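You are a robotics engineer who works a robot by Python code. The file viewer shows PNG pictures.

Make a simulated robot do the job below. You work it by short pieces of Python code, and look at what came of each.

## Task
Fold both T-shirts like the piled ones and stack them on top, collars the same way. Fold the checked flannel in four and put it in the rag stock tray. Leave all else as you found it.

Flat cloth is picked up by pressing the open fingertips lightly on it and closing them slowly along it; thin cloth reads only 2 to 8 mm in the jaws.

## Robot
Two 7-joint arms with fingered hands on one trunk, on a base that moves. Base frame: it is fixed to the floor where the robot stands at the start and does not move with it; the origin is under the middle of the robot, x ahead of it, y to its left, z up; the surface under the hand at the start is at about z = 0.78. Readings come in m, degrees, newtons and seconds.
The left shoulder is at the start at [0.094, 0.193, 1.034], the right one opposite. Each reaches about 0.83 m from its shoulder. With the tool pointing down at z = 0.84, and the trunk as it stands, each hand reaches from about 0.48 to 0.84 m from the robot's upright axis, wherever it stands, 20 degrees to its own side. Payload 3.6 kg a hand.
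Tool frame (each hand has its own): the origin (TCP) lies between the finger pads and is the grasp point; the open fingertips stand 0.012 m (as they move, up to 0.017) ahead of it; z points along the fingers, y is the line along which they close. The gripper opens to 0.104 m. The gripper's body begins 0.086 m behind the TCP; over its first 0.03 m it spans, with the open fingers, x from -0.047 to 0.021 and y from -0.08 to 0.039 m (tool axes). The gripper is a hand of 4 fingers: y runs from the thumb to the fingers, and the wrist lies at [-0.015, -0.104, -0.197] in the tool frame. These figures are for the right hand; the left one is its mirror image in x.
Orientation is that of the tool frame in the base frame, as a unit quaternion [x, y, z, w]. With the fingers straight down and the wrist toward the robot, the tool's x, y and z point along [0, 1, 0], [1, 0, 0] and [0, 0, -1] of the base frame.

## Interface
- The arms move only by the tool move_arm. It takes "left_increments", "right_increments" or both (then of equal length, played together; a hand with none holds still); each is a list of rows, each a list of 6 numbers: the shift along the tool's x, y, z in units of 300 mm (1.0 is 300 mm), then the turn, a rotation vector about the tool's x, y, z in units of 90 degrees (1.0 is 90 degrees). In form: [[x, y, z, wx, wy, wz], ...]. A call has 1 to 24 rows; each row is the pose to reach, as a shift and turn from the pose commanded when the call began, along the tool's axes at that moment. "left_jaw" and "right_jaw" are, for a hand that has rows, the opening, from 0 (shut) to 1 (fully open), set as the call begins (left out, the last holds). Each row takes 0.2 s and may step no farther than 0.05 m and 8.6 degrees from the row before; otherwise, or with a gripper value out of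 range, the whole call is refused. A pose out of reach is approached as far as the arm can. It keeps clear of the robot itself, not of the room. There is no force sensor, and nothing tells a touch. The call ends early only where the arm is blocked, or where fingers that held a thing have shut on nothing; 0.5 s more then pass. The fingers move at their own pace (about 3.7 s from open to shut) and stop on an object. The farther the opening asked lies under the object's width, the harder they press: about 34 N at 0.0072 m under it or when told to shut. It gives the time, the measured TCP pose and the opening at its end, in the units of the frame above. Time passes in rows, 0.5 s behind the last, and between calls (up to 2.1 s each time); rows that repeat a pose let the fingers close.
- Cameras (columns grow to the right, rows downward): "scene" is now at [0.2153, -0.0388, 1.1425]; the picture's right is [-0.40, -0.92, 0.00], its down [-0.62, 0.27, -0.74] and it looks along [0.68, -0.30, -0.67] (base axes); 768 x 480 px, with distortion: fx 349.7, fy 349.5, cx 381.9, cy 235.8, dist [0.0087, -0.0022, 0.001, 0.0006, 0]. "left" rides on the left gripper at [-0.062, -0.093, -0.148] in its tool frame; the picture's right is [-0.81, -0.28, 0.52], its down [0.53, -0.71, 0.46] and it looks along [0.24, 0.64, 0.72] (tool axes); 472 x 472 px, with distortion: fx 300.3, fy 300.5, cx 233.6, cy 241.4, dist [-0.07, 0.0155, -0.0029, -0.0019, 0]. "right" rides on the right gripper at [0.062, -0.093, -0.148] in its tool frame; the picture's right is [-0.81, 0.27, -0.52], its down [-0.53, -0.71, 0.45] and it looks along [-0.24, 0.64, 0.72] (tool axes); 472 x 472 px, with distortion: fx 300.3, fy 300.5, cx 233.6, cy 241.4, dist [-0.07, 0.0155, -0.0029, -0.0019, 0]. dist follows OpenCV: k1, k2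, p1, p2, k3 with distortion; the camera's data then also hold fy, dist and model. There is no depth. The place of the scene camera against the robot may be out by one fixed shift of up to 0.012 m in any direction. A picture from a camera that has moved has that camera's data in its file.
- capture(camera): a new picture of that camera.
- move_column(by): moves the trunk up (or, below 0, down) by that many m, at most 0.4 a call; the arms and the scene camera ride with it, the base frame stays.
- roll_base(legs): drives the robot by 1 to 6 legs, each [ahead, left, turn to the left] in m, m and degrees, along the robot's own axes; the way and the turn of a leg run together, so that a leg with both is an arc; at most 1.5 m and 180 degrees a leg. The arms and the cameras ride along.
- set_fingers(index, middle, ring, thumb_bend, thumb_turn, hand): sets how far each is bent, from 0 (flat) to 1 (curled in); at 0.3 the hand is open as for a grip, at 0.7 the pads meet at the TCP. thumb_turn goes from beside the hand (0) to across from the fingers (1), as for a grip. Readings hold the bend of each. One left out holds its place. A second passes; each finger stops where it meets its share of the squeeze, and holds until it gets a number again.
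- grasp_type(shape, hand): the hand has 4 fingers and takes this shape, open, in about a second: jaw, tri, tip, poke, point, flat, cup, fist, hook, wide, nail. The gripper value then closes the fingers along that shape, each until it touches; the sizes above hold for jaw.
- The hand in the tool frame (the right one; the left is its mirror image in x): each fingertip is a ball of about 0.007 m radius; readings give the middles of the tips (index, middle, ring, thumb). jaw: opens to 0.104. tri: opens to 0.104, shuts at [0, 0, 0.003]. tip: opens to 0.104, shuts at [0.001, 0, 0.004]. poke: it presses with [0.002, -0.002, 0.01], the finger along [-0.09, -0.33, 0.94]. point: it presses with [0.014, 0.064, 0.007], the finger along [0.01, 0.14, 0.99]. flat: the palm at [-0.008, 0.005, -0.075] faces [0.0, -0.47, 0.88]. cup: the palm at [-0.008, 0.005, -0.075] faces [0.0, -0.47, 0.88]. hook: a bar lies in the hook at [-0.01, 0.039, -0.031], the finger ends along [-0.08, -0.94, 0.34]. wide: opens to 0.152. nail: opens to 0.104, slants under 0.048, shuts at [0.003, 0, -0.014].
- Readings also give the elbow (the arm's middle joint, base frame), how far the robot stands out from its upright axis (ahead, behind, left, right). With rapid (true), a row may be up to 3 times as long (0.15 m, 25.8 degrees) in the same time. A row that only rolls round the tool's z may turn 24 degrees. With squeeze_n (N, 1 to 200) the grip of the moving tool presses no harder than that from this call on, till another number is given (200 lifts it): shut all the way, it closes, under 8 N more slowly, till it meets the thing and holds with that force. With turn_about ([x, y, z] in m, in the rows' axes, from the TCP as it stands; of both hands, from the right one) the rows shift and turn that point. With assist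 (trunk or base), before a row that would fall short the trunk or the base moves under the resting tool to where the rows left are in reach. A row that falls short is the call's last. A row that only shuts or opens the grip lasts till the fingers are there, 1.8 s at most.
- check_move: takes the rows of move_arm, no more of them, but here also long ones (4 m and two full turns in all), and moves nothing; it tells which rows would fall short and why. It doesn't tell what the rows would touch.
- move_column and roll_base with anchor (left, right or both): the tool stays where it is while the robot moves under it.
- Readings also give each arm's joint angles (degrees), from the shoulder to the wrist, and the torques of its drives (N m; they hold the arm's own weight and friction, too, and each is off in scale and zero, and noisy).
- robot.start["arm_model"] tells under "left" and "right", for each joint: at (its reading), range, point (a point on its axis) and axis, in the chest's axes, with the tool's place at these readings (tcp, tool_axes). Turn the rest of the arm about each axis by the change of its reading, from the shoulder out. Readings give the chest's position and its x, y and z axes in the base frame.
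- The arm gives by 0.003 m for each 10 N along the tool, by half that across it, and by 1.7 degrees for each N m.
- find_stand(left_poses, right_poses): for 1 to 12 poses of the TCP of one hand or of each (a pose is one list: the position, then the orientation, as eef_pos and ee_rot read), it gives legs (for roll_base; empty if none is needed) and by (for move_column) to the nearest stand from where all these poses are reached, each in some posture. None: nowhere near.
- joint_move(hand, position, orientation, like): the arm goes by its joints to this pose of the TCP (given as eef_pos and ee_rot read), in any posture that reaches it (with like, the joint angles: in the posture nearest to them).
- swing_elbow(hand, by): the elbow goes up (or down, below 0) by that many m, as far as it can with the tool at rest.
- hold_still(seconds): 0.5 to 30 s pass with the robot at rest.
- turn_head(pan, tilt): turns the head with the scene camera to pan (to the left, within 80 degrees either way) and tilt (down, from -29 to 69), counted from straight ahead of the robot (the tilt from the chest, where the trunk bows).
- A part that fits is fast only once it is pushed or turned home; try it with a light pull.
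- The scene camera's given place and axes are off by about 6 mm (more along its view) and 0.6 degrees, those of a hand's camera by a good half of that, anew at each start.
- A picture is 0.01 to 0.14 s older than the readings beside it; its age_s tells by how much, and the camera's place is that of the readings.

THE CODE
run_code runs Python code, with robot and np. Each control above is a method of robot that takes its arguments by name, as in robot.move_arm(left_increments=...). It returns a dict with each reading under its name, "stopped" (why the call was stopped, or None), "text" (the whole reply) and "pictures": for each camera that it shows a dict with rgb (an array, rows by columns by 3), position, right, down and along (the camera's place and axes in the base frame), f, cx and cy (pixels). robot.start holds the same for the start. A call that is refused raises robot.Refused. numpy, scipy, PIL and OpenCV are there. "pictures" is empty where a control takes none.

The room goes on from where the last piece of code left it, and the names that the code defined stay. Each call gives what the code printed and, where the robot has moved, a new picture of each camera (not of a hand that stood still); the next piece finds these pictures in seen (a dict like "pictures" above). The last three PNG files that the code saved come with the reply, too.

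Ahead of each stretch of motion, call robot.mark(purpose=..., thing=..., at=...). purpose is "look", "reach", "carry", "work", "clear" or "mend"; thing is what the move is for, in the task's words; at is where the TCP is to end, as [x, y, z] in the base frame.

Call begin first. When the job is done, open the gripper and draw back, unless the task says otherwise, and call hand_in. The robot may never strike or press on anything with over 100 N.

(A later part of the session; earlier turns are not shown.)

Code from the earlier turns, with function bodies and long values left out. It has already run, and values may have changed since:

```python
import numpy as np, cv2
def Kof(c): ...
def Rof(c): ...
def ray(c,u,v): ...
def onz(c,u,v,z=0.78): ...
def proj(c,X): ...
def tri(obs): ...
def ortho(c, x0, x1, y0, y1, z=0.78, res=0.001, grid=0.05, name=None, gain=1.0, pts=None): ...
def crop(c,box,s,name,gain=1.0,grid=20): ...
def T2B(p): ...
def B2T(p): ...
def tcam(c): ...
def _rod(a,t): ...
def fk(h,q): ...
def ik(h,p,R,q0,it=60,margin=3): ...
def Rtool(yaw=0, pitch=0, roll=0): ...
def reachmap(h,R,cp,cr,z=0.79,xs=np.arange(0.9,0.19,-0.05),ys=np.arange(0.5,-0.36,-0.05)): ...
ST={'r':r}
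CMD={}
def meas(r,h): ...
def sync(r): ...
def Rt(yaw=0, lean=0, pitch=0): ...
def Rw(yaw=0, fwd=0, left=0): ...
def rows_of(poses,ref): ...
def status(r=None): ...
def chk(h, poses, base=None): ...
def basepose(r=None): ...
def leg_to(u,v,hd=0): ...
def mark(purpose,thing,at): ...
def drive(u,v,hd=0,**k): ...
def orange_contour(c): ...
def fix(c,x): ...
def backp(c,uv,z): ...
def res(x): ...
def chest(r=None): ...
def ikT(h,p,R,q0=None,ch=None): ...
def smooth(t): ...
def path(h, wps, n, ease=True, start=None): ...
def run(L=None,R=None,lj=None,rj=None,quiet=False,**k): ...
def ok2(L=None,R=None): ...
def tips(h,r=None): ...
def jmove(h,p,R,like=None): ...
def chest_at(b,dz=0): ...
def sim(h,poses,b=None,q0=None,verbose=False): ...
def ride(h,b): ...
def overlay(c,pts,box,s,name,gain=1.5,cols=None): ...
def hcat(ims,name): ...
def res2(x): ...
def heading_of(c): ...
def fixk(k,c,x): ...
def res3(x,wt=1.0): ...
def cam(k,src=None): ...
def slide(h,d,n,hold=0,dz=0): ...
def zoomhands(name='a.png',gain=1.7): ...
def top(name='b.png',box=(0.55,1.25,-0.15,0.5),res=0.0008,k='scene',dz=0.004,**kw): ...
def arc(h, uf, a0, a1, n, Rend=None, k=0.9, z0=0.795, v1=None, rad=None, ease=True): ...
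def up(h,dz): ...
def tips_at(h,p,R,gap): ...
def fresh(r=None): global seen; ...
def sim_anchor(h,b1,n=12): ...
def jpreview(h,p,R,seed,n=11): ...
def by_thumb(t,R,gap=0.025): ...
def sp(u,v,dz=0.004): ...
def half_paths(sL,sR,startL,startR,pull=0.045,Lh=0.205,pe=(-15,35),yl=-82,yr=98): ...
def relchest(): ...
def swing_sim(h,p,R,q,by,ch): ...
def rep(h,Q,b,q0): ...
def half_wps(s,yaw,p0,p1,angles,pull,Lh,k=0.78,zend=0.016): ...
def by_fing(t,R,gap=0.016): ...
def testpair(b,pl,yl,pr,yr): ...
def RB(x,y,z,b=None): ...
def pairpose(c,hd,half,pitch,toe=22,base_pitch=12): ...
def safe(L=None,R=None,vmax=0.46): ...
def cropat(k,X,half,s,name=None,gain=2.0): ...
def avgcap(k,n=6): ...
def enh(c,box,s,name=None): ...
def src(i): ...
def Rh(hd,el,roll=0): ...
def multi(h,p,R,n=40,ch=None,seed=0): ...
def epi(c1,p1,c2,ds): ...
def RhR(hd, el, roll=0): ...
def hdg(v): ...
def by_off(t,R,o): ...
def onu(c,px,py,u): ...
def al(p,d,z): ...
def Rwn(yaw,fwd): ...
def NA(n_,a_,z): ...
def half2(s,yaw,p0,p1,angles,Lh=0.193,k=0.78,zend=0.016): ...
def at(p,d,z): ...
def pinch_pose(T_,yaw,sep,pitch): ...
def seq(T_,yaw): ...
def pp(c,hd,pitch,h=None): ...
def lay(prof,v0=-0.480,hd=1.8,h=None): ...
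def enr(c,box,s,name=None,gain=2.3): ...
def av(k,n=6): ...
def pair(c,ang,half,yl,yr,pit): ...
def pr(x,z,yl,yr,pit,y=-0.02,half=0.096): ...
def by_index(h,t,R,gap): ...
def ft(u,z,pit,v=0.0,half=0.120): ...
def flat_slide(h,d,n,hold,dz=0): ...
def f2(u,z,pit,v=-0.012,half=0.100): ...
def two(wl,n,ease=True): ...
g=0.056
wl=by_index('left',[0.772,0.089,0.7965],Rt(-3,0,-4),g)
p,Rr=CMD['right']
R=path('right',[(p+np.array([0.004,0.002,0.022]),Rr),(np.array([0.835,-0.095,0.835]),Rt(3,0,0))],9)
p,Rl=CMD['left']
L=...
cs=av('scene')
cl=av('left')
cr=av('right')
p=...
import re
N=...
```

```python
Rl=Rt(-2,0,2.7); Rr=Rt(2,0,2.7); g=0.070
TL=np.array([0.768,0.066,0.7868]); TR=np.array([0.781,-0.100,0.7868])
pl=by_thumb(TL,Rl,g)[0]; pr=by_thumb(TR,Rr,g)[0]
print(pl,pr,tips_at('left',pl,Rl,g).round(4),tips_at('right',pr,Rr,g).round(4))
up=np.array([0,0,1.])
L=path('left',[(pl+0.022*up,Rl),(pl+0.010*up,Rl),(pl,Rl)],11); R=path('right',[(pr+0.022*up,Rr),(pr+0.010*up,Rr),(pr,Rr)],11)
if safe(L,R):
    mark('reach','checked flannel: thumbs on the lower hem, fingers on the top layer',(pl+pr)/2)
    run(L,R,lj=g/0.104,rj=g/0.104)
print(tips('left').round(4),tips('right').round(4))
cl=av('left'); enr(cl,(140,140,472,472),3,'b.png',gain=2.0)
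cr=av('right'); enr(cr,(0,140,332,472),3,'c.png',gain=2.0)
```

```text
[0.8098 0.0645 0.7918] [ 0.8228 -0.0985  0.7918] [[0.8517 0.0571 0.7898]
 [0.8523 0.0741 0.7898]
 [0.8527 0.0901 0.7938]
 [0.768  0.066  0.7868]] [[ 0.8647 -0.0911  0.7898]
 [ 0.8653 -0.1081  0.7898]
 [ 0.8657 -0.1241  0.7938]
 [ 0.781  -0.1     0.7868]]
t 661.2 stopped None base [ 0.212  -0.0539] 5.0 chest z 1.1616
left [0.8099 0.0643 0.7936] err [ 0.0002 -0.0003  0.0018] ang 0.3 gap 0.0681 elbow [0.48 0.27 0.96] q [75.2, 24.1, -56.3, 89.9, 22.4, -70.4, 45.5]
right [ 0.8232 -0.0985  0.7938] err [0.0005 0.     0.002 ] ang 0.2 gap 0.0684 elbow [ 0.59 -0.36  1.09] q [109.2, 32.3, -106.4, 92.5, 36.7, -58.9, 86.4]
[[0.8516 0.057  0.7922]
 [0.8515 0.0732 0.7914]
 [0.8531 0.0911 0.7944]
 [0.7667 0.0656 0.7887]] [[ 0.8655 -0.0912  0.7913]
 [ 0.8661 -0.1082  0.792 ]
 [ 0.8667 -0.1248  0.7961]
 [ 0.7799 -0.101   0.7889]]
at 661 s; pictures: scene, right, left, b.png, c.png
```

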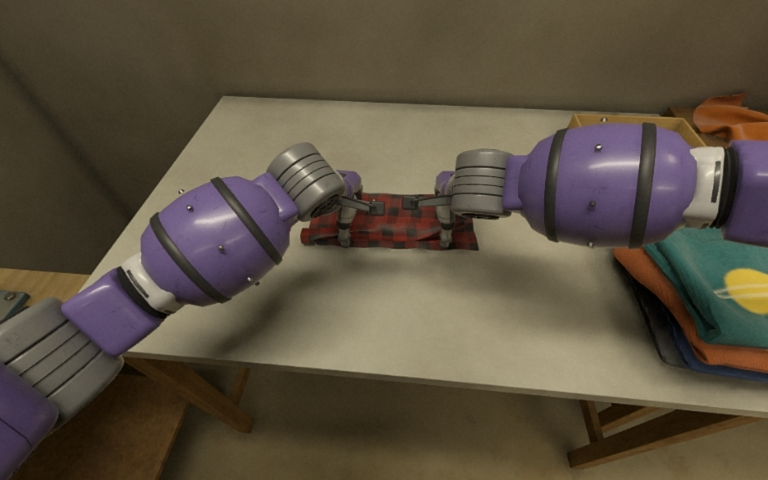

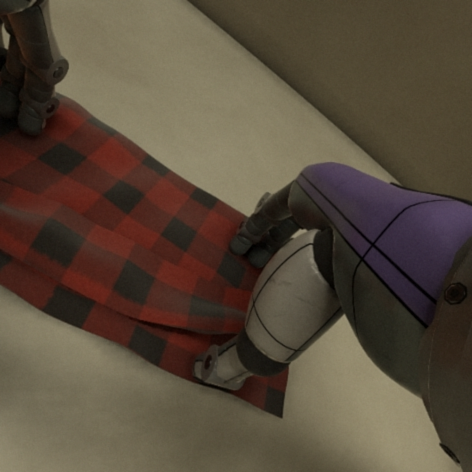

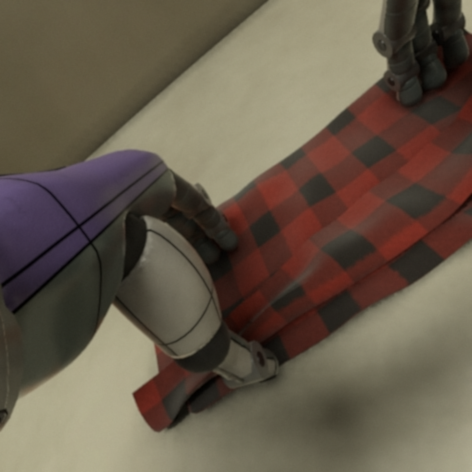

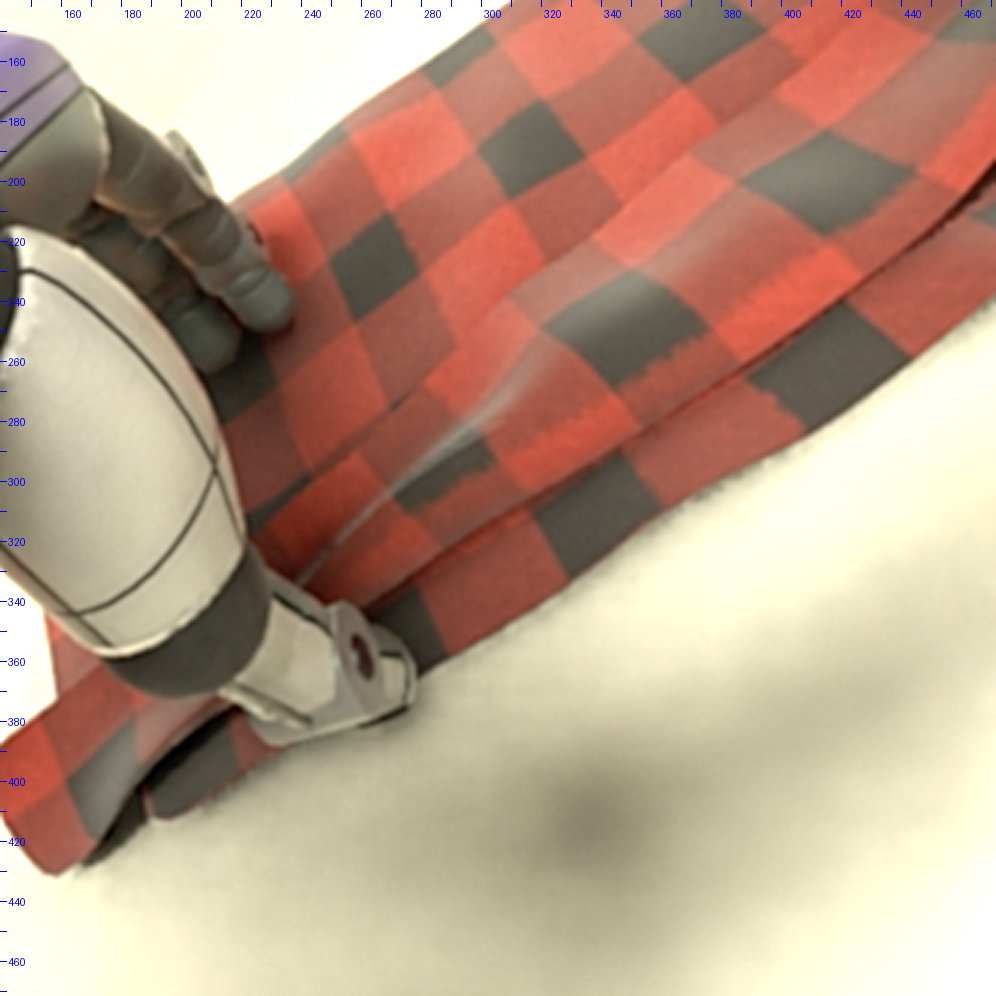

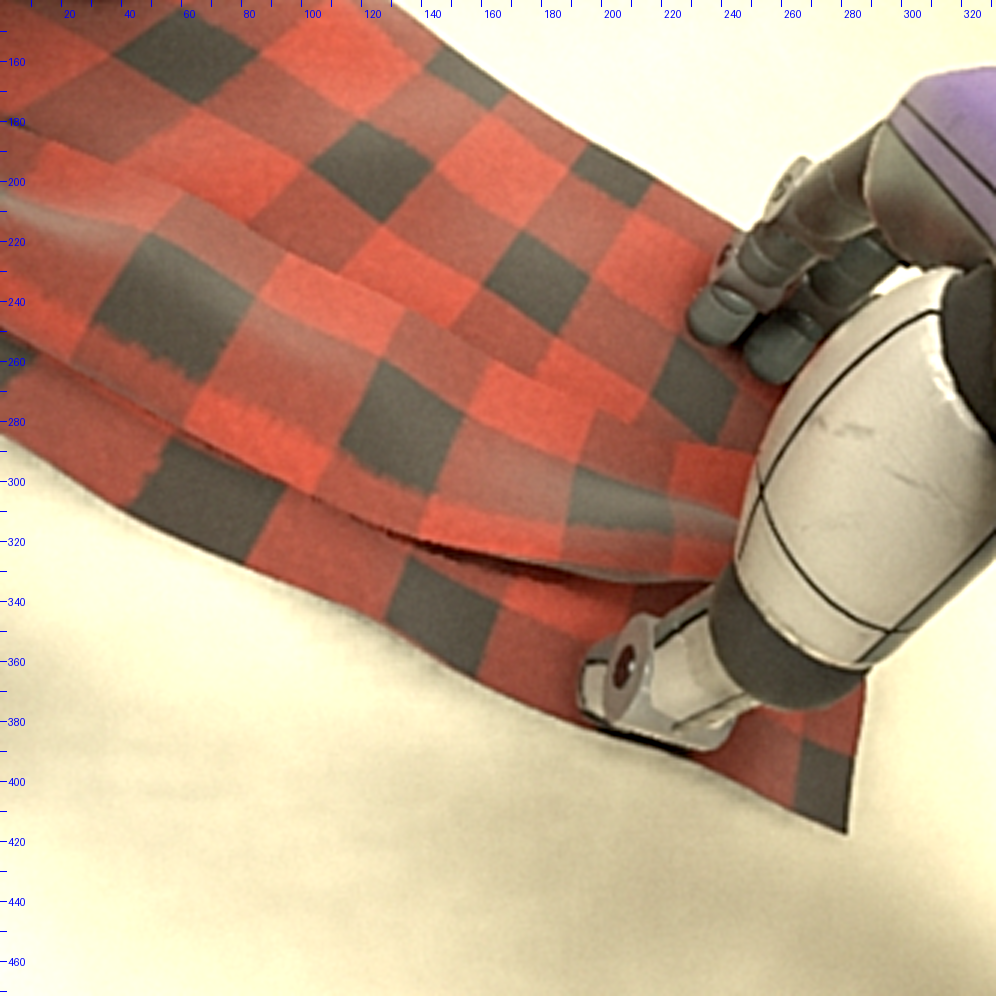

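```python
L=flat_slide('left',0.0175,6,1,0.0003); R=flat_slide('right',0.018,6,1,0.0003)
if safe(L,R):
    mark('work','checked flannel: slide the top layer back to even the halves',(L[-1][0]+R[-1][0])/2)
    run(L,R,lj=0.97,rj=0.99)
print(tips('left').round(4),tips('right').round(4))
cl=av('left'); cr=av('right')
b=ortho(cl,0.73,0.94,-0.18,0.18,z=0.787,res=0.00035,gain=2.0,name='b.png')
c=ortho(cr,0.73,0.94,-0.18,0.18,z=0.787,res=0.00035,gain=2.2,name='c.png')
```

```text
t 662.9 stopped None base [ 0.2119 -0.0538] 5.0 chest z 1.1614
left [0.8273 0.0641 0.793 ] err [-0.      0.0002  0.0009] ang 0.4 gap 0.0977 elbow [0.49 0.26 0.96] q [77.0, 22.0, -56.0, 84.7, 23.4, -68.7, 43.5]
right [ 0.8406 -0.0977  0.7931] err [-0.0002  0.0003  0.001 ] ang 0.1 gap 0.0995 elbow [ 0.59 -0.35  1.09] q [109.0, 30.6, -105.7, 87.6, 38.7, -56.8, 83.5]
[[0.8845 0.0554 0.7925]
 [0.8845 0.0728 0.791 ]
 [0.8853 0.0893 0.7951]
 [0.7694 0.0662 0.7888]] [[ 0.894  -0.0895  0.7915]
 [ 0.8991 -0.1062  0.7914]
 [ 0.8994 -0.1237  0.796 ]
 [ 0.7833 -0.0994  0.7881]]
at 663 s; pictures: scene, right, left, b.png, c.png
```

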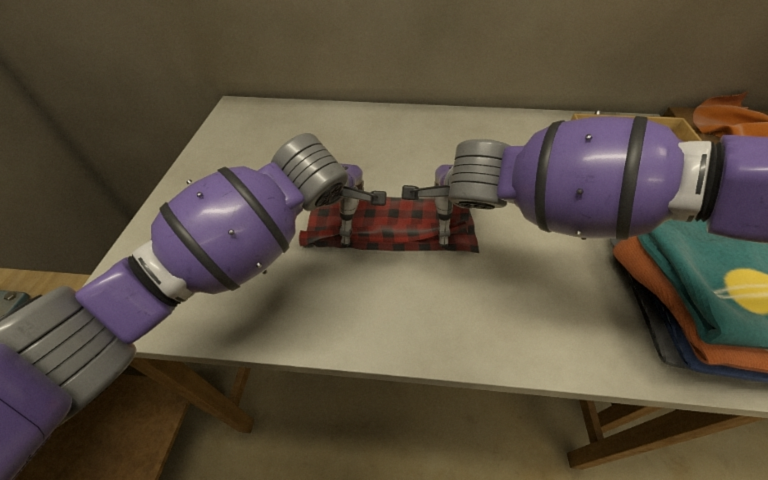

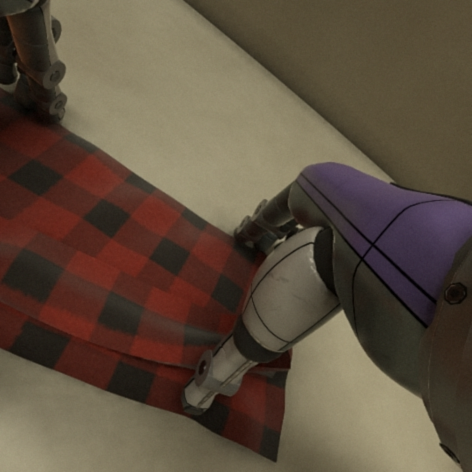

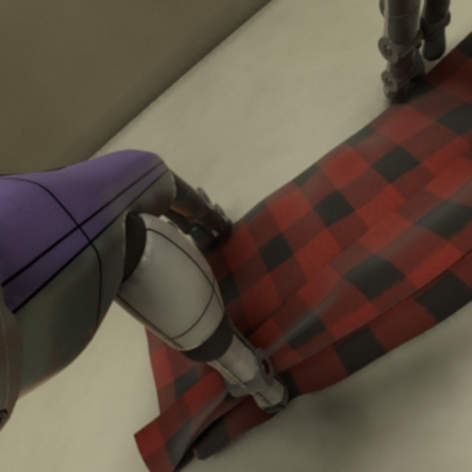

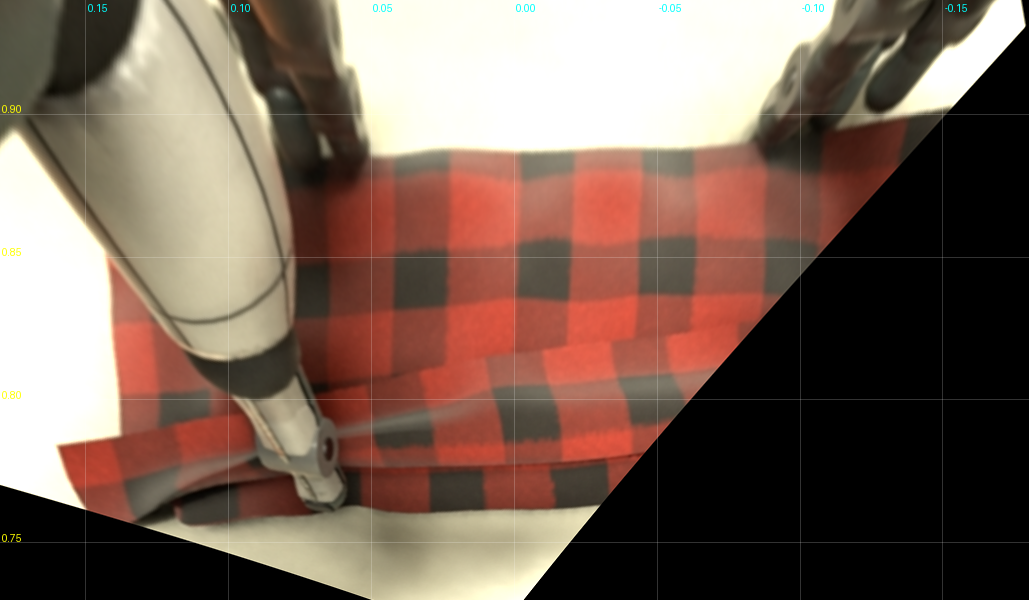

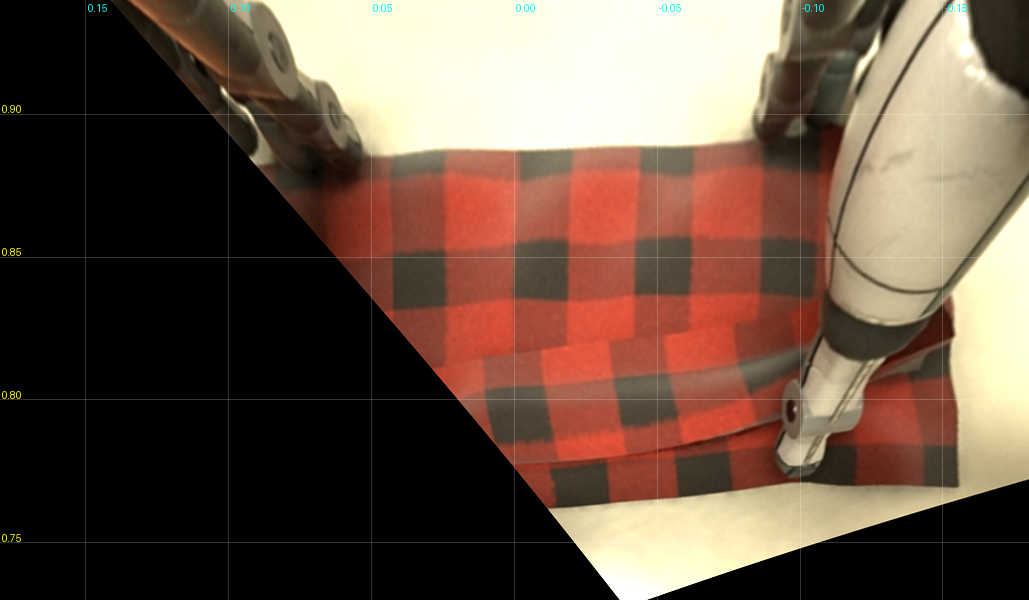

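```python
g=0.064
TL=np.array([0.7675,0.066,0.7872]); TR=np.array([0.7805,-0.100,0.7872])
def reset(h,T,yaw):
    Q=[]
    g0=0.099; 
    for i,(pit,gg) in enumerate([(5.5,0.096),(7.5,0.090),(8,0.084),(8,0.078),(8,0.072),(8,0.067),(6,g),(3.5,g),(1.3,g)]):
        Rm=Rt(yaw,0,pit); t=T.copy()
        if i>=7: t[2]=0.7860
        Q.append(by_thumb(t,Rm,gg))
    return Q
L=reset('left',TL,-2); R=reset('right',TR,2)
print(tips_at('left',*L[-1],g).round(4),tips_at('right',*R[-1],g).round(4))
if safe(L,R):
    mark('mend','checked flannel: set the fingers on the top layer again',(L[-1][0]+R[-1][0])/2)
    run(L,R,lj=g/0.104,rj=g/0.104)
print(tips('left').round(4),tips('right').round(4))
cl=av('left'); cr=av('right')
b=ortho(cl,0.73,0.94,-0.18,0.18,z=0.787,res=0.00035,gain=2.0,name='b.png')
c=ortho(cr,0.73,0.94,-0.18,0.18,z=0.787,res=0.00035,gain=2.2,name='c.png')
```

```text
[[0.8452 0.0573 0.7868]
 [0.8458 0.0743 0.7868]
 [0.8463 0.0903 0.7908]
 [0.7675 0.066  0.786 ]] [[ 0.8582 -0.0913  0.7868]
 [ 0.8588 -0.1083  0.7868]
 [ 0.8593 -0.1243  0.7908]
 [ 0.7805 -0.1     0.786 ]]
t 665.1 stopped None base [ 0.2119 -0.0539] 5.0 chest z 1.1615
left [0.8068 0.0644 0.7927] err [ 0.0004 -0.0002  0.0028] ang 0.2 gap 0.0632 elbow [0.48 0.27 0.96] q [75.1, 23.7, -55.6, 89.7, 23.4, -71.6, 44.5]
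right [ 0.8207 -0.0985  0.7931] err [0.0013 0.0002 0.0032] ang 0.1 gap 0.0681 elbow [ 0.59 -0.35  1.1 ] q [109.6, 32.0, -106.4, 92.0, 38.9, -59.1, 85.2]
[[0.8451 0.0573 0.79  ]
 [0.8462 0.0744 0.7898]
 [0.8461 0.0901 0.7941]
 [0.7662 0.0659 0.7882]] [[ 0.8593 -0.0913  0.7898]
 [ 0.8605 -0.1085  0.7901]
 [ 0.8613 -0.1248  0.7945]
 [ 0.7768 -0.1008  0.7893]]
at 665 s; pictures: scene, right, left, b.png, c.png
```

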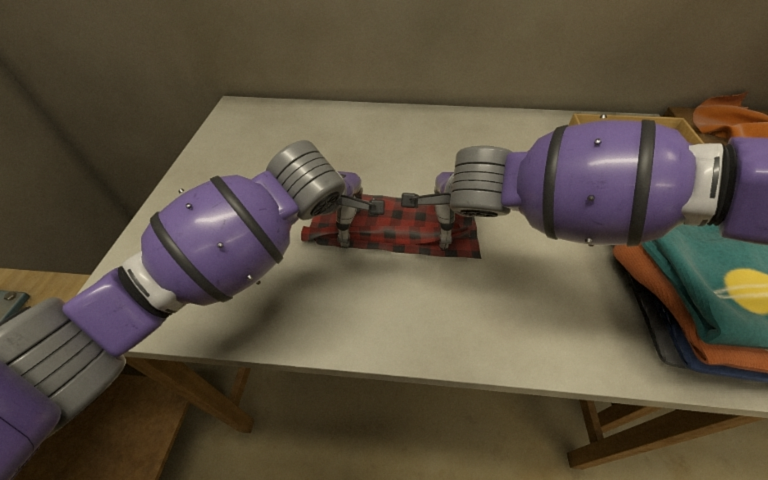

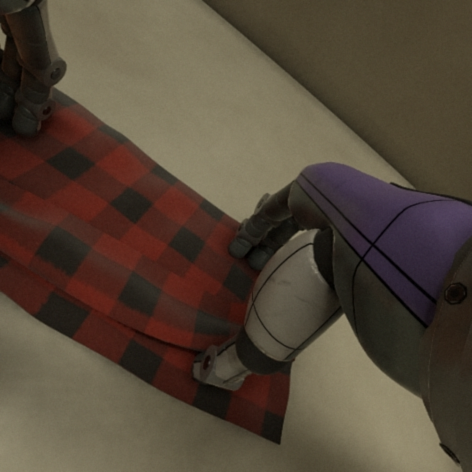

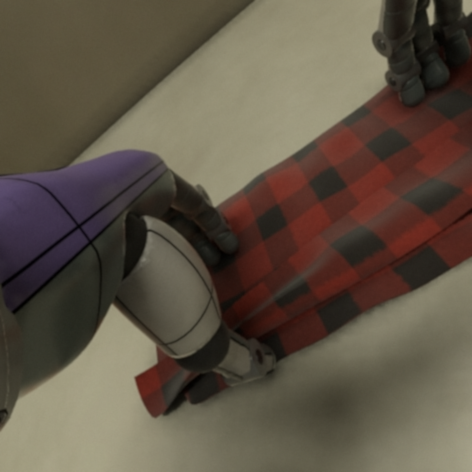

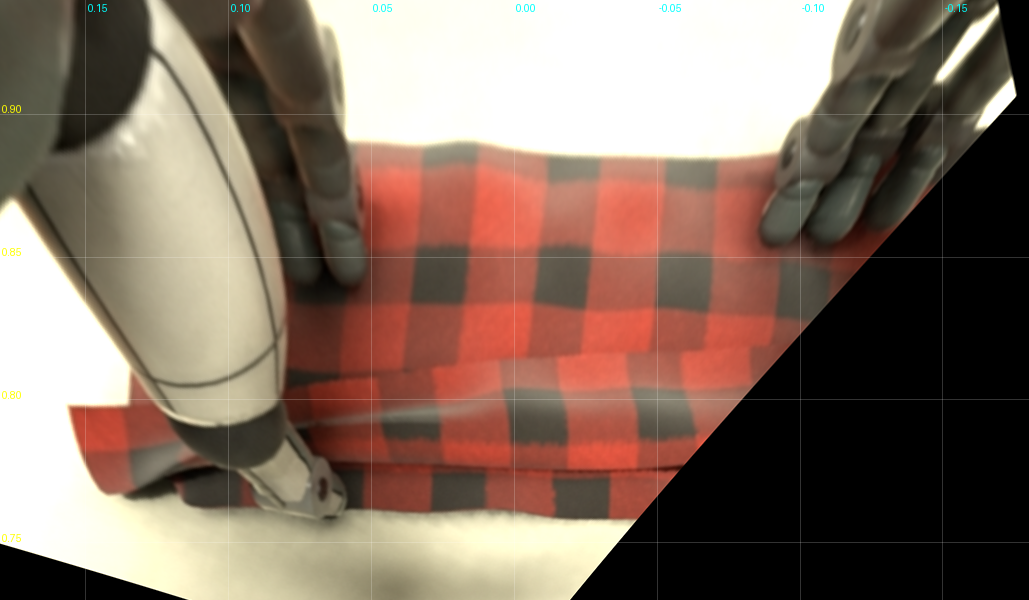

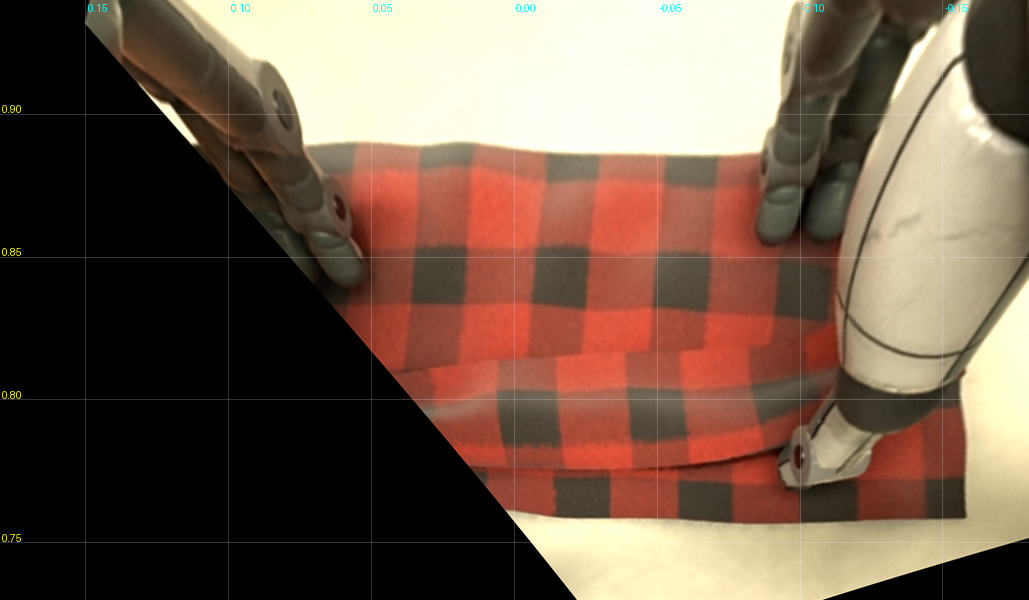

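```python
L=flat_slide('left',0.0165,6,1,0.0)
p,Rr=CMD['right']; R=path('right',[(p+np.array([0.0135,0,0.0]),Rt(2,0,1.7))],6,ease=False); R.append(R[-1])
if safe(L,R):
    mark('work','checked flannel: slide the top layer back to even the halves',(L[-1][0]+R[-1][0])/2)
    run(L,R,lj=0.90,rj=0.94)
print(tips('left').round(4),tips('right').round(4))
cl=av('left'); cr=av('right')
b=ortho(cl,0.73,0.94,-0.18,0.18,z=0.787,res=0.00035,gain=2.0,name='b.png')
c=ortho(cr,0.73,0.94,-0.18,0.18,z=0.787,res=0.00035,gain=2.2,name='c.png')
```

```text
t 667.1 stopped None base [ 0.212  -0.0539] 5.0 chest z 1.1616
left [0.8228 0.0639 0.7912] err [-0.0001 -0.0001  0.0013] ang 0.4 gap 0.0945 elbow [0.49 0.26 0.96] q [76.5, 21.8, -55.5, 85.0, 23.6, -69.5, 42.9]
right [ 0.8328 -0.0985  0.7938] err [-0.0001  0.0002  0.0039] ang 0.3 gap 0.0914 elbow [ 0.59 -0.35  1.1 ] q [109.4, 31.0, -105.9, 88.9, 40.1, -57.7, 83.2]
[[0.8766 0.0555 0.7886]
 [0.8784 0.0724 0.7882]
 [0.8778 0.0903 0.7929]
 [0.7693 0.066  0.7869]] [[ 0.8759 -0.0913  0.7883]
 [ 0.8831 -0.1071  0.7898]
 [ 0.8808 -0.1248  0.7955]
 [ 0.7891 -0.1008  0.788 ]]
at 667 s; pictures: scene, right, left, b.png, c.png
```

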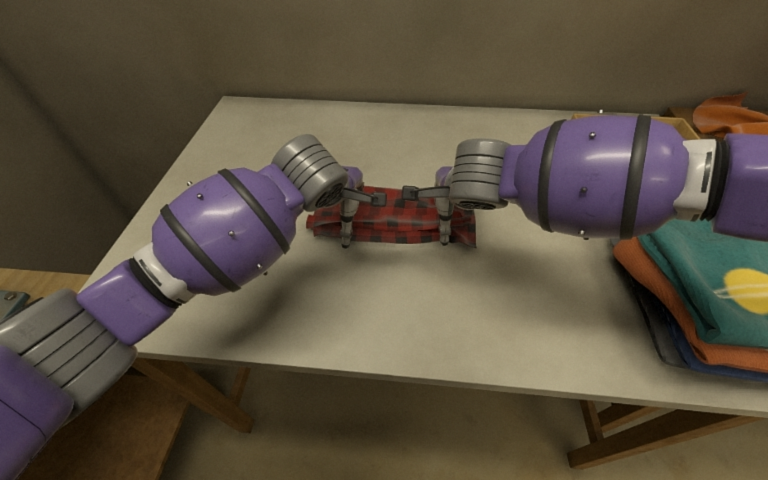

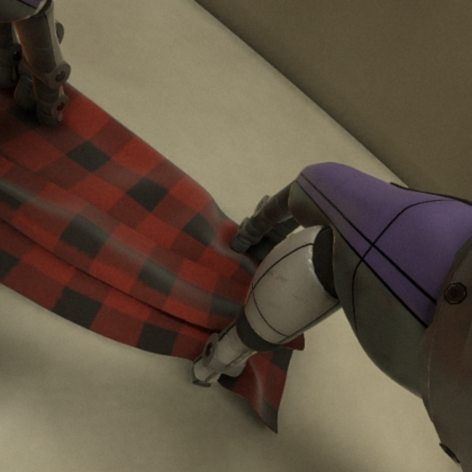

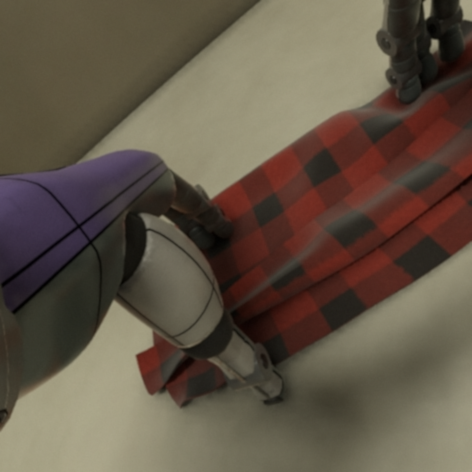

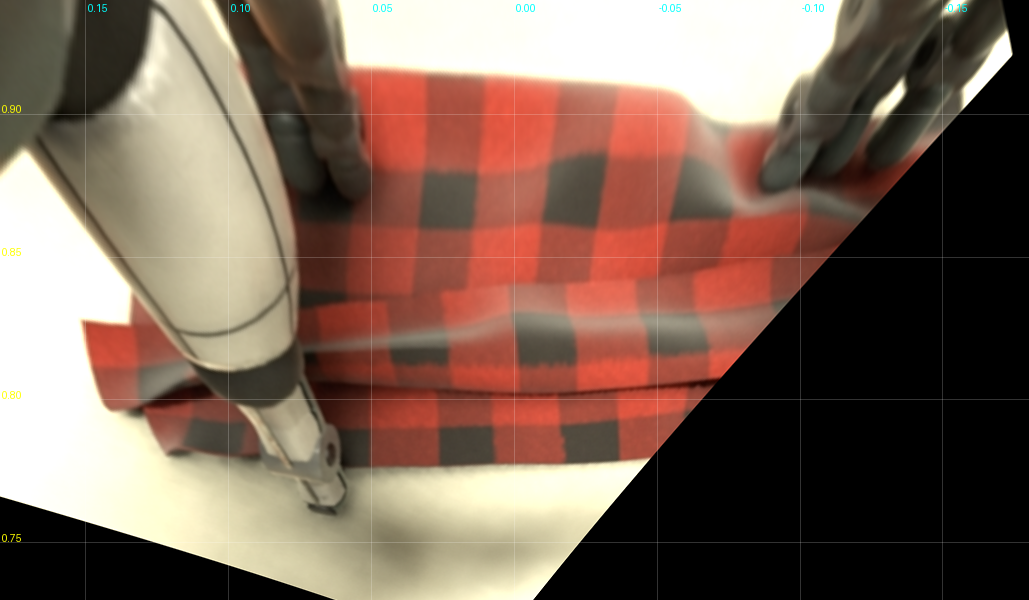

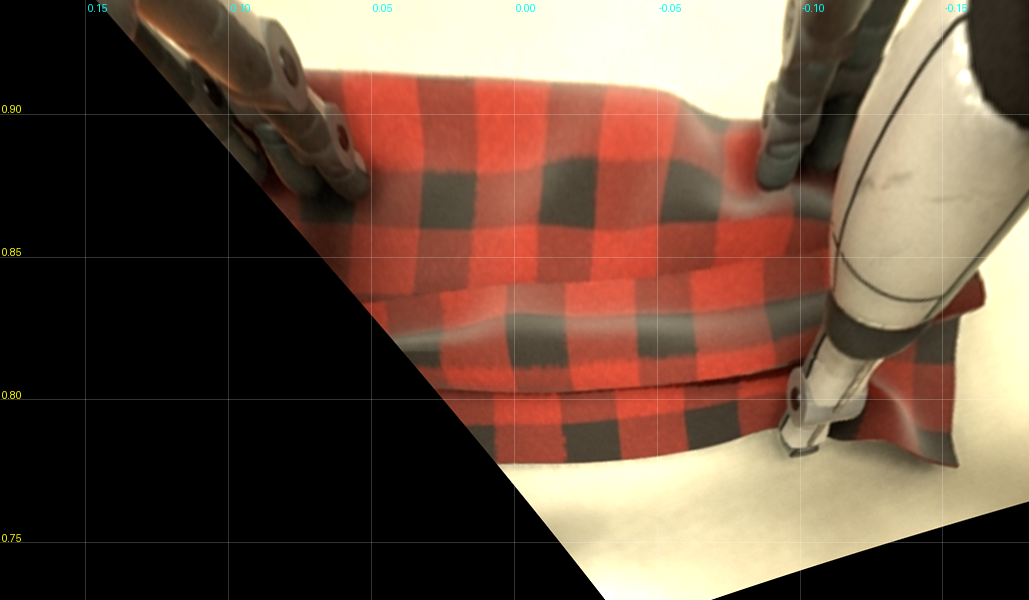

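```python
pl,Rl=CMD['left']; pr,Rr=CMD['right']
L=path('left',[(pl+0.016*up,Rl),(np.array([0.835,0.068,0.826]),Rt(-2,0,0)),(np.array([0.848,0.072,0.828]),Rt(-2,0,0))],12)
R=path('right',[(pr+0.016*up,Rr),(np.array([0.848,-0.100,0.826]),Rt(2,0,0)),(np.array([0.864,-0.102,0.828]),Rt(2,0,0))],12)
if safe(L,R):
    mark('reach','checked flannel: free edge of the folded-over hem strip',(0.856,-0.015,0.828))
    run(L[:3],R[:3],quiet=True)
    run(L[3:],R[3:],lj=0.24,rj=0.24)
cs=av('scene'); cl=av('left'); cr=av('right')
a=ortho(cs,0.73,0.94,-0.18,0.18,z=0.787,res=0.00035,gain=2.0,name='a.png')
b=ortho(cl,0.73,0.94,-0.18,0.18,z=0.787,res=0.00035,gain=2.0,name='b.png')
c=ortho(cr,0.73,0.94,-0.18,0.18,z=0.787,res=0.00035,gain=2.2,name='c.png')
```

```text
t 670.7 stopped None base [ 0.2119 -0.0539] 5.0 chest z 1.1617
left [0.8487 0.0719 0.8276] err [ 0.0007 -0.0001 -0.0004] ang 0.2 gap 0.0258 elbow [0.51 0.26 0.98] q [82.5, 20.4, -54.2, 80.1, 29.2, -71.7, 38.7]
right [ 0.8644 -0.1022  0.8276] err [ 0.0004 -0.0002 -0.0004] ang 0.2 gap 0.0246 elbow [ 0.59 -0.34  1.11] q [113.2, 29.5, -104.1, 82.3, 49.4, -56.5, 73.9]
at 671 s; pictures: scene, right, left, a.png, b.png, c.png
```

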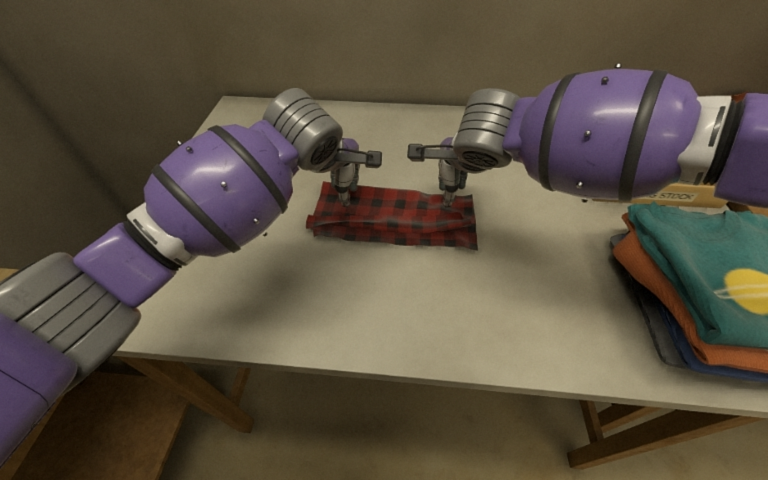

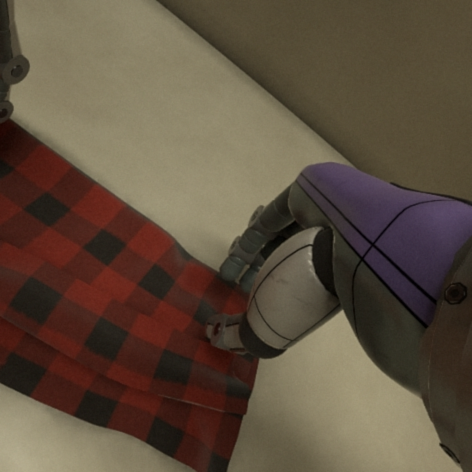

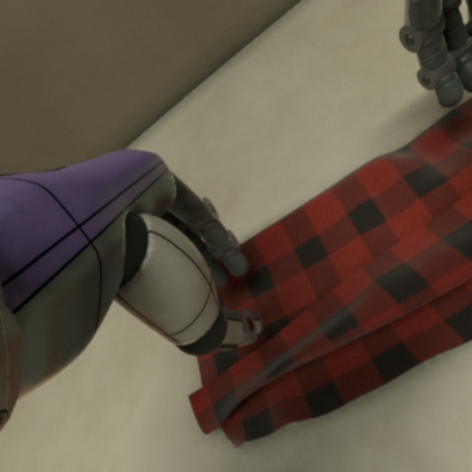

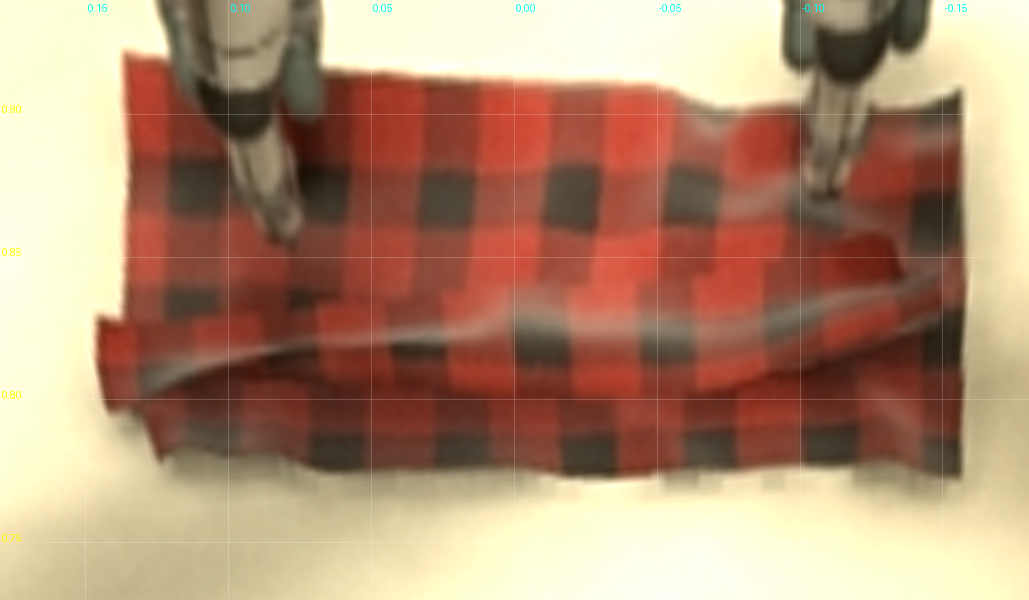

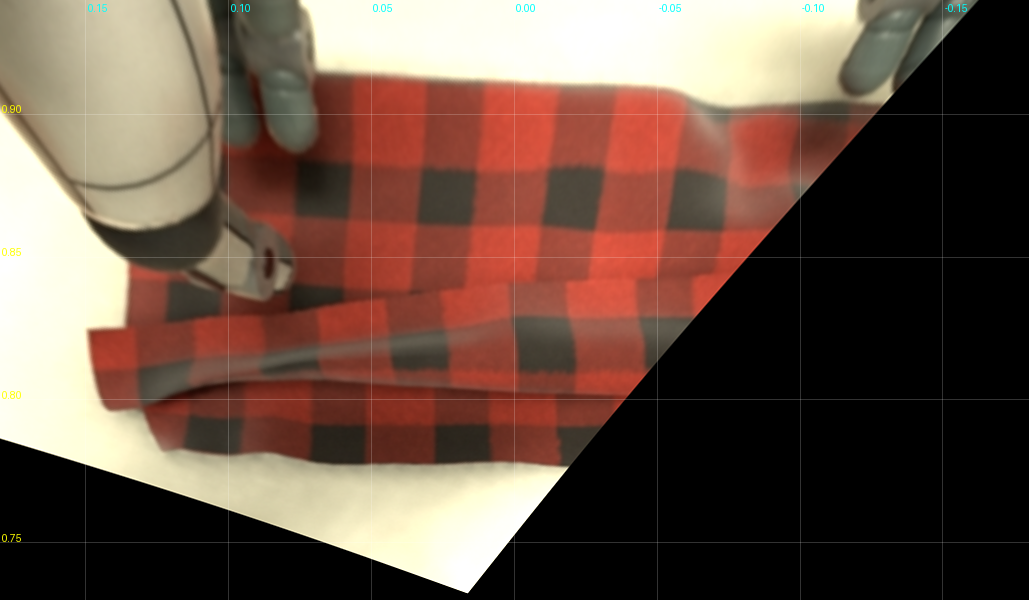

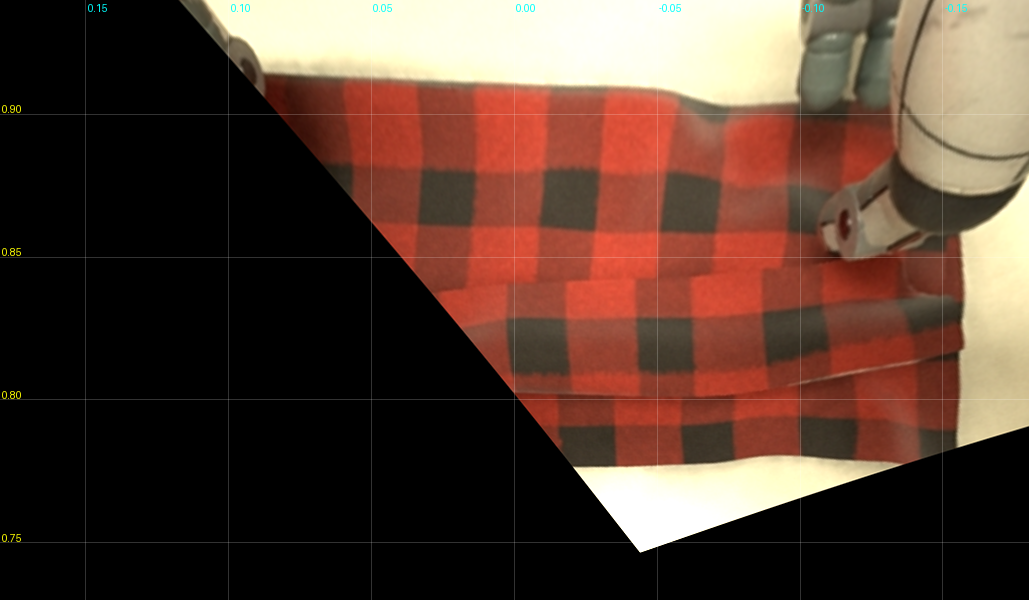

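```python
g=0.025
FL=np.array([0.863,0.068,0.7877]); FR=np.array([0.879,-0.095,0.7877])
wl=by_index('left',FL,Rt(-2,0,-0.7),g); wr=by_index('right',FR,Rt(2,0,-0.7),g)
print(tips_at('left',*wl,g).round(4),tips_at('right',*wr,g).round(4))
L=path('left',[(wl[0]+0.012*up,wl[1]),wl],6); R=path('right',[(wr[0]+0.012*up,wr[1]),wr],6)
if safe(L,R):
    mark('reach','checked flannel: fingers pin, thumbs on the hem strip',(wl[0]+wr[0])/2)
    run(L,R)
print(tips('left').round(4),tips('right').round(4))
g=0.064
wl=by_index('left',FL,Rt(-2,0,0.1),g); wr=by_index('right',FR,Rt(2,0,0.1),g)
L=path('left',[wl],7,ease=False); R=path('right',[wr],7,ease=False)
if safe(L,R):
    mark('work','checked flannel: draw the hem strip open',(wl[0]+wr[0])/2)
    run(L,R,lj=g/0.104,rj=g/0.104)
print(tips('left').round(4),tips('right').round(4))
cs=av('scene'); cl=av('left'); cr=av('right')
a=ortho(cs,0.73,0.94,-0.18,0.18,z=0.787,res=0.00035,gain=2.0,name='a.png')
b=ortho(cl,0.73,0.94,-0.18,0.18,z=0.787,res=0.00035,gain=2.0,name='b.png')
c=ortho(cr,0.73,0.94,-0.18,0.18,z=0.787,res=0.00035,gain=2.2,name='c.png')
```

```text
[[0.863  0.068  0.7877]
 [0.8636 0.085  0.7877]
 [0.8642 0.101  0.7917]
 [0.8242 0.0754 0.7892]] [[ 0.879  -0.095   0.7877]
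 [ 0.8796 -0.112   0.7877]
 [ 0.8802 -0.128   0.7917]
 [ 0.8402 -0.1024  0.7892]]
t 672.1 stopped None base [ 0.2119 -0.0539] 5.0 chest z 1.162
left [0.8443 0.0747 0.7935] err [0.0006 0.     0.0016] ang 0.3 gap 0.0261 elbow [0.5  0.25 0.97] q [79.8, 20.0, -54.7, 77.2, 28.0, -67.8, 38.3]
right [ 0.8603 -0.1014  0.7938] err [0.0005 0.0003 0.0019] ang 0.3 gap 0.0246 elbow [ 0.59 -0.33  1.1 ] q [110.1, 28.0, -105.8, 79.7, 46.8, -53.7, 76.1]
[[0.8629 0.0688 0.7898]
 [0.865  0.0847 0.7887]
 [0.8655 0.1019 0.7933]
 [0.8245 0.0752 0.7906]] [[ 0.8805 -0.095   0.7893]
 [ 0.8798 -0.1125  0.7887]
 [ 0.8812 -0.1283  0.7935]
 [ 0.8391 -0.1024  0.7906]]
t 674.0 stopped None base [ 0.2119 -0.0538] 5.0 chest z 1.1619
left [0.8242 0.0754 0.7921] err [-0.0001 -0.      0.0005] ang 0.2 gap 0.0223 elbow [0.49 0.26 0.96] q [77.0, 22.6, -54.5, 84.0, 26.3, -69.9, 40.9]
right [ 0.8406 -0.1028  0.7924] err [ 0.0004 -0.0005  0.0008] ang 0.2 gap 0.0212 elbow [ 0.59 -0.35  1.1 ] q [109.6, 30.6, -105.7, 85.9, 43.2, -56.1, 79.9]
[[0.8364 0.0698 0.7888]
 [0.8438 0.0857 0.7889]
 [0.8418 0.1032 0.7917]
 [0.8147 0.0758 0.7922]] [[ 0.8503 -0.097   0.7906]
 [ 0.8571 -0.1133  0.7899]
 [ 0.8544 -0.1304  0.7916]
 [ 0.8284 -0.1019  0.7912]]
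at 675 s; pictures: scene, right, left, a.png, b.png, c.png
```

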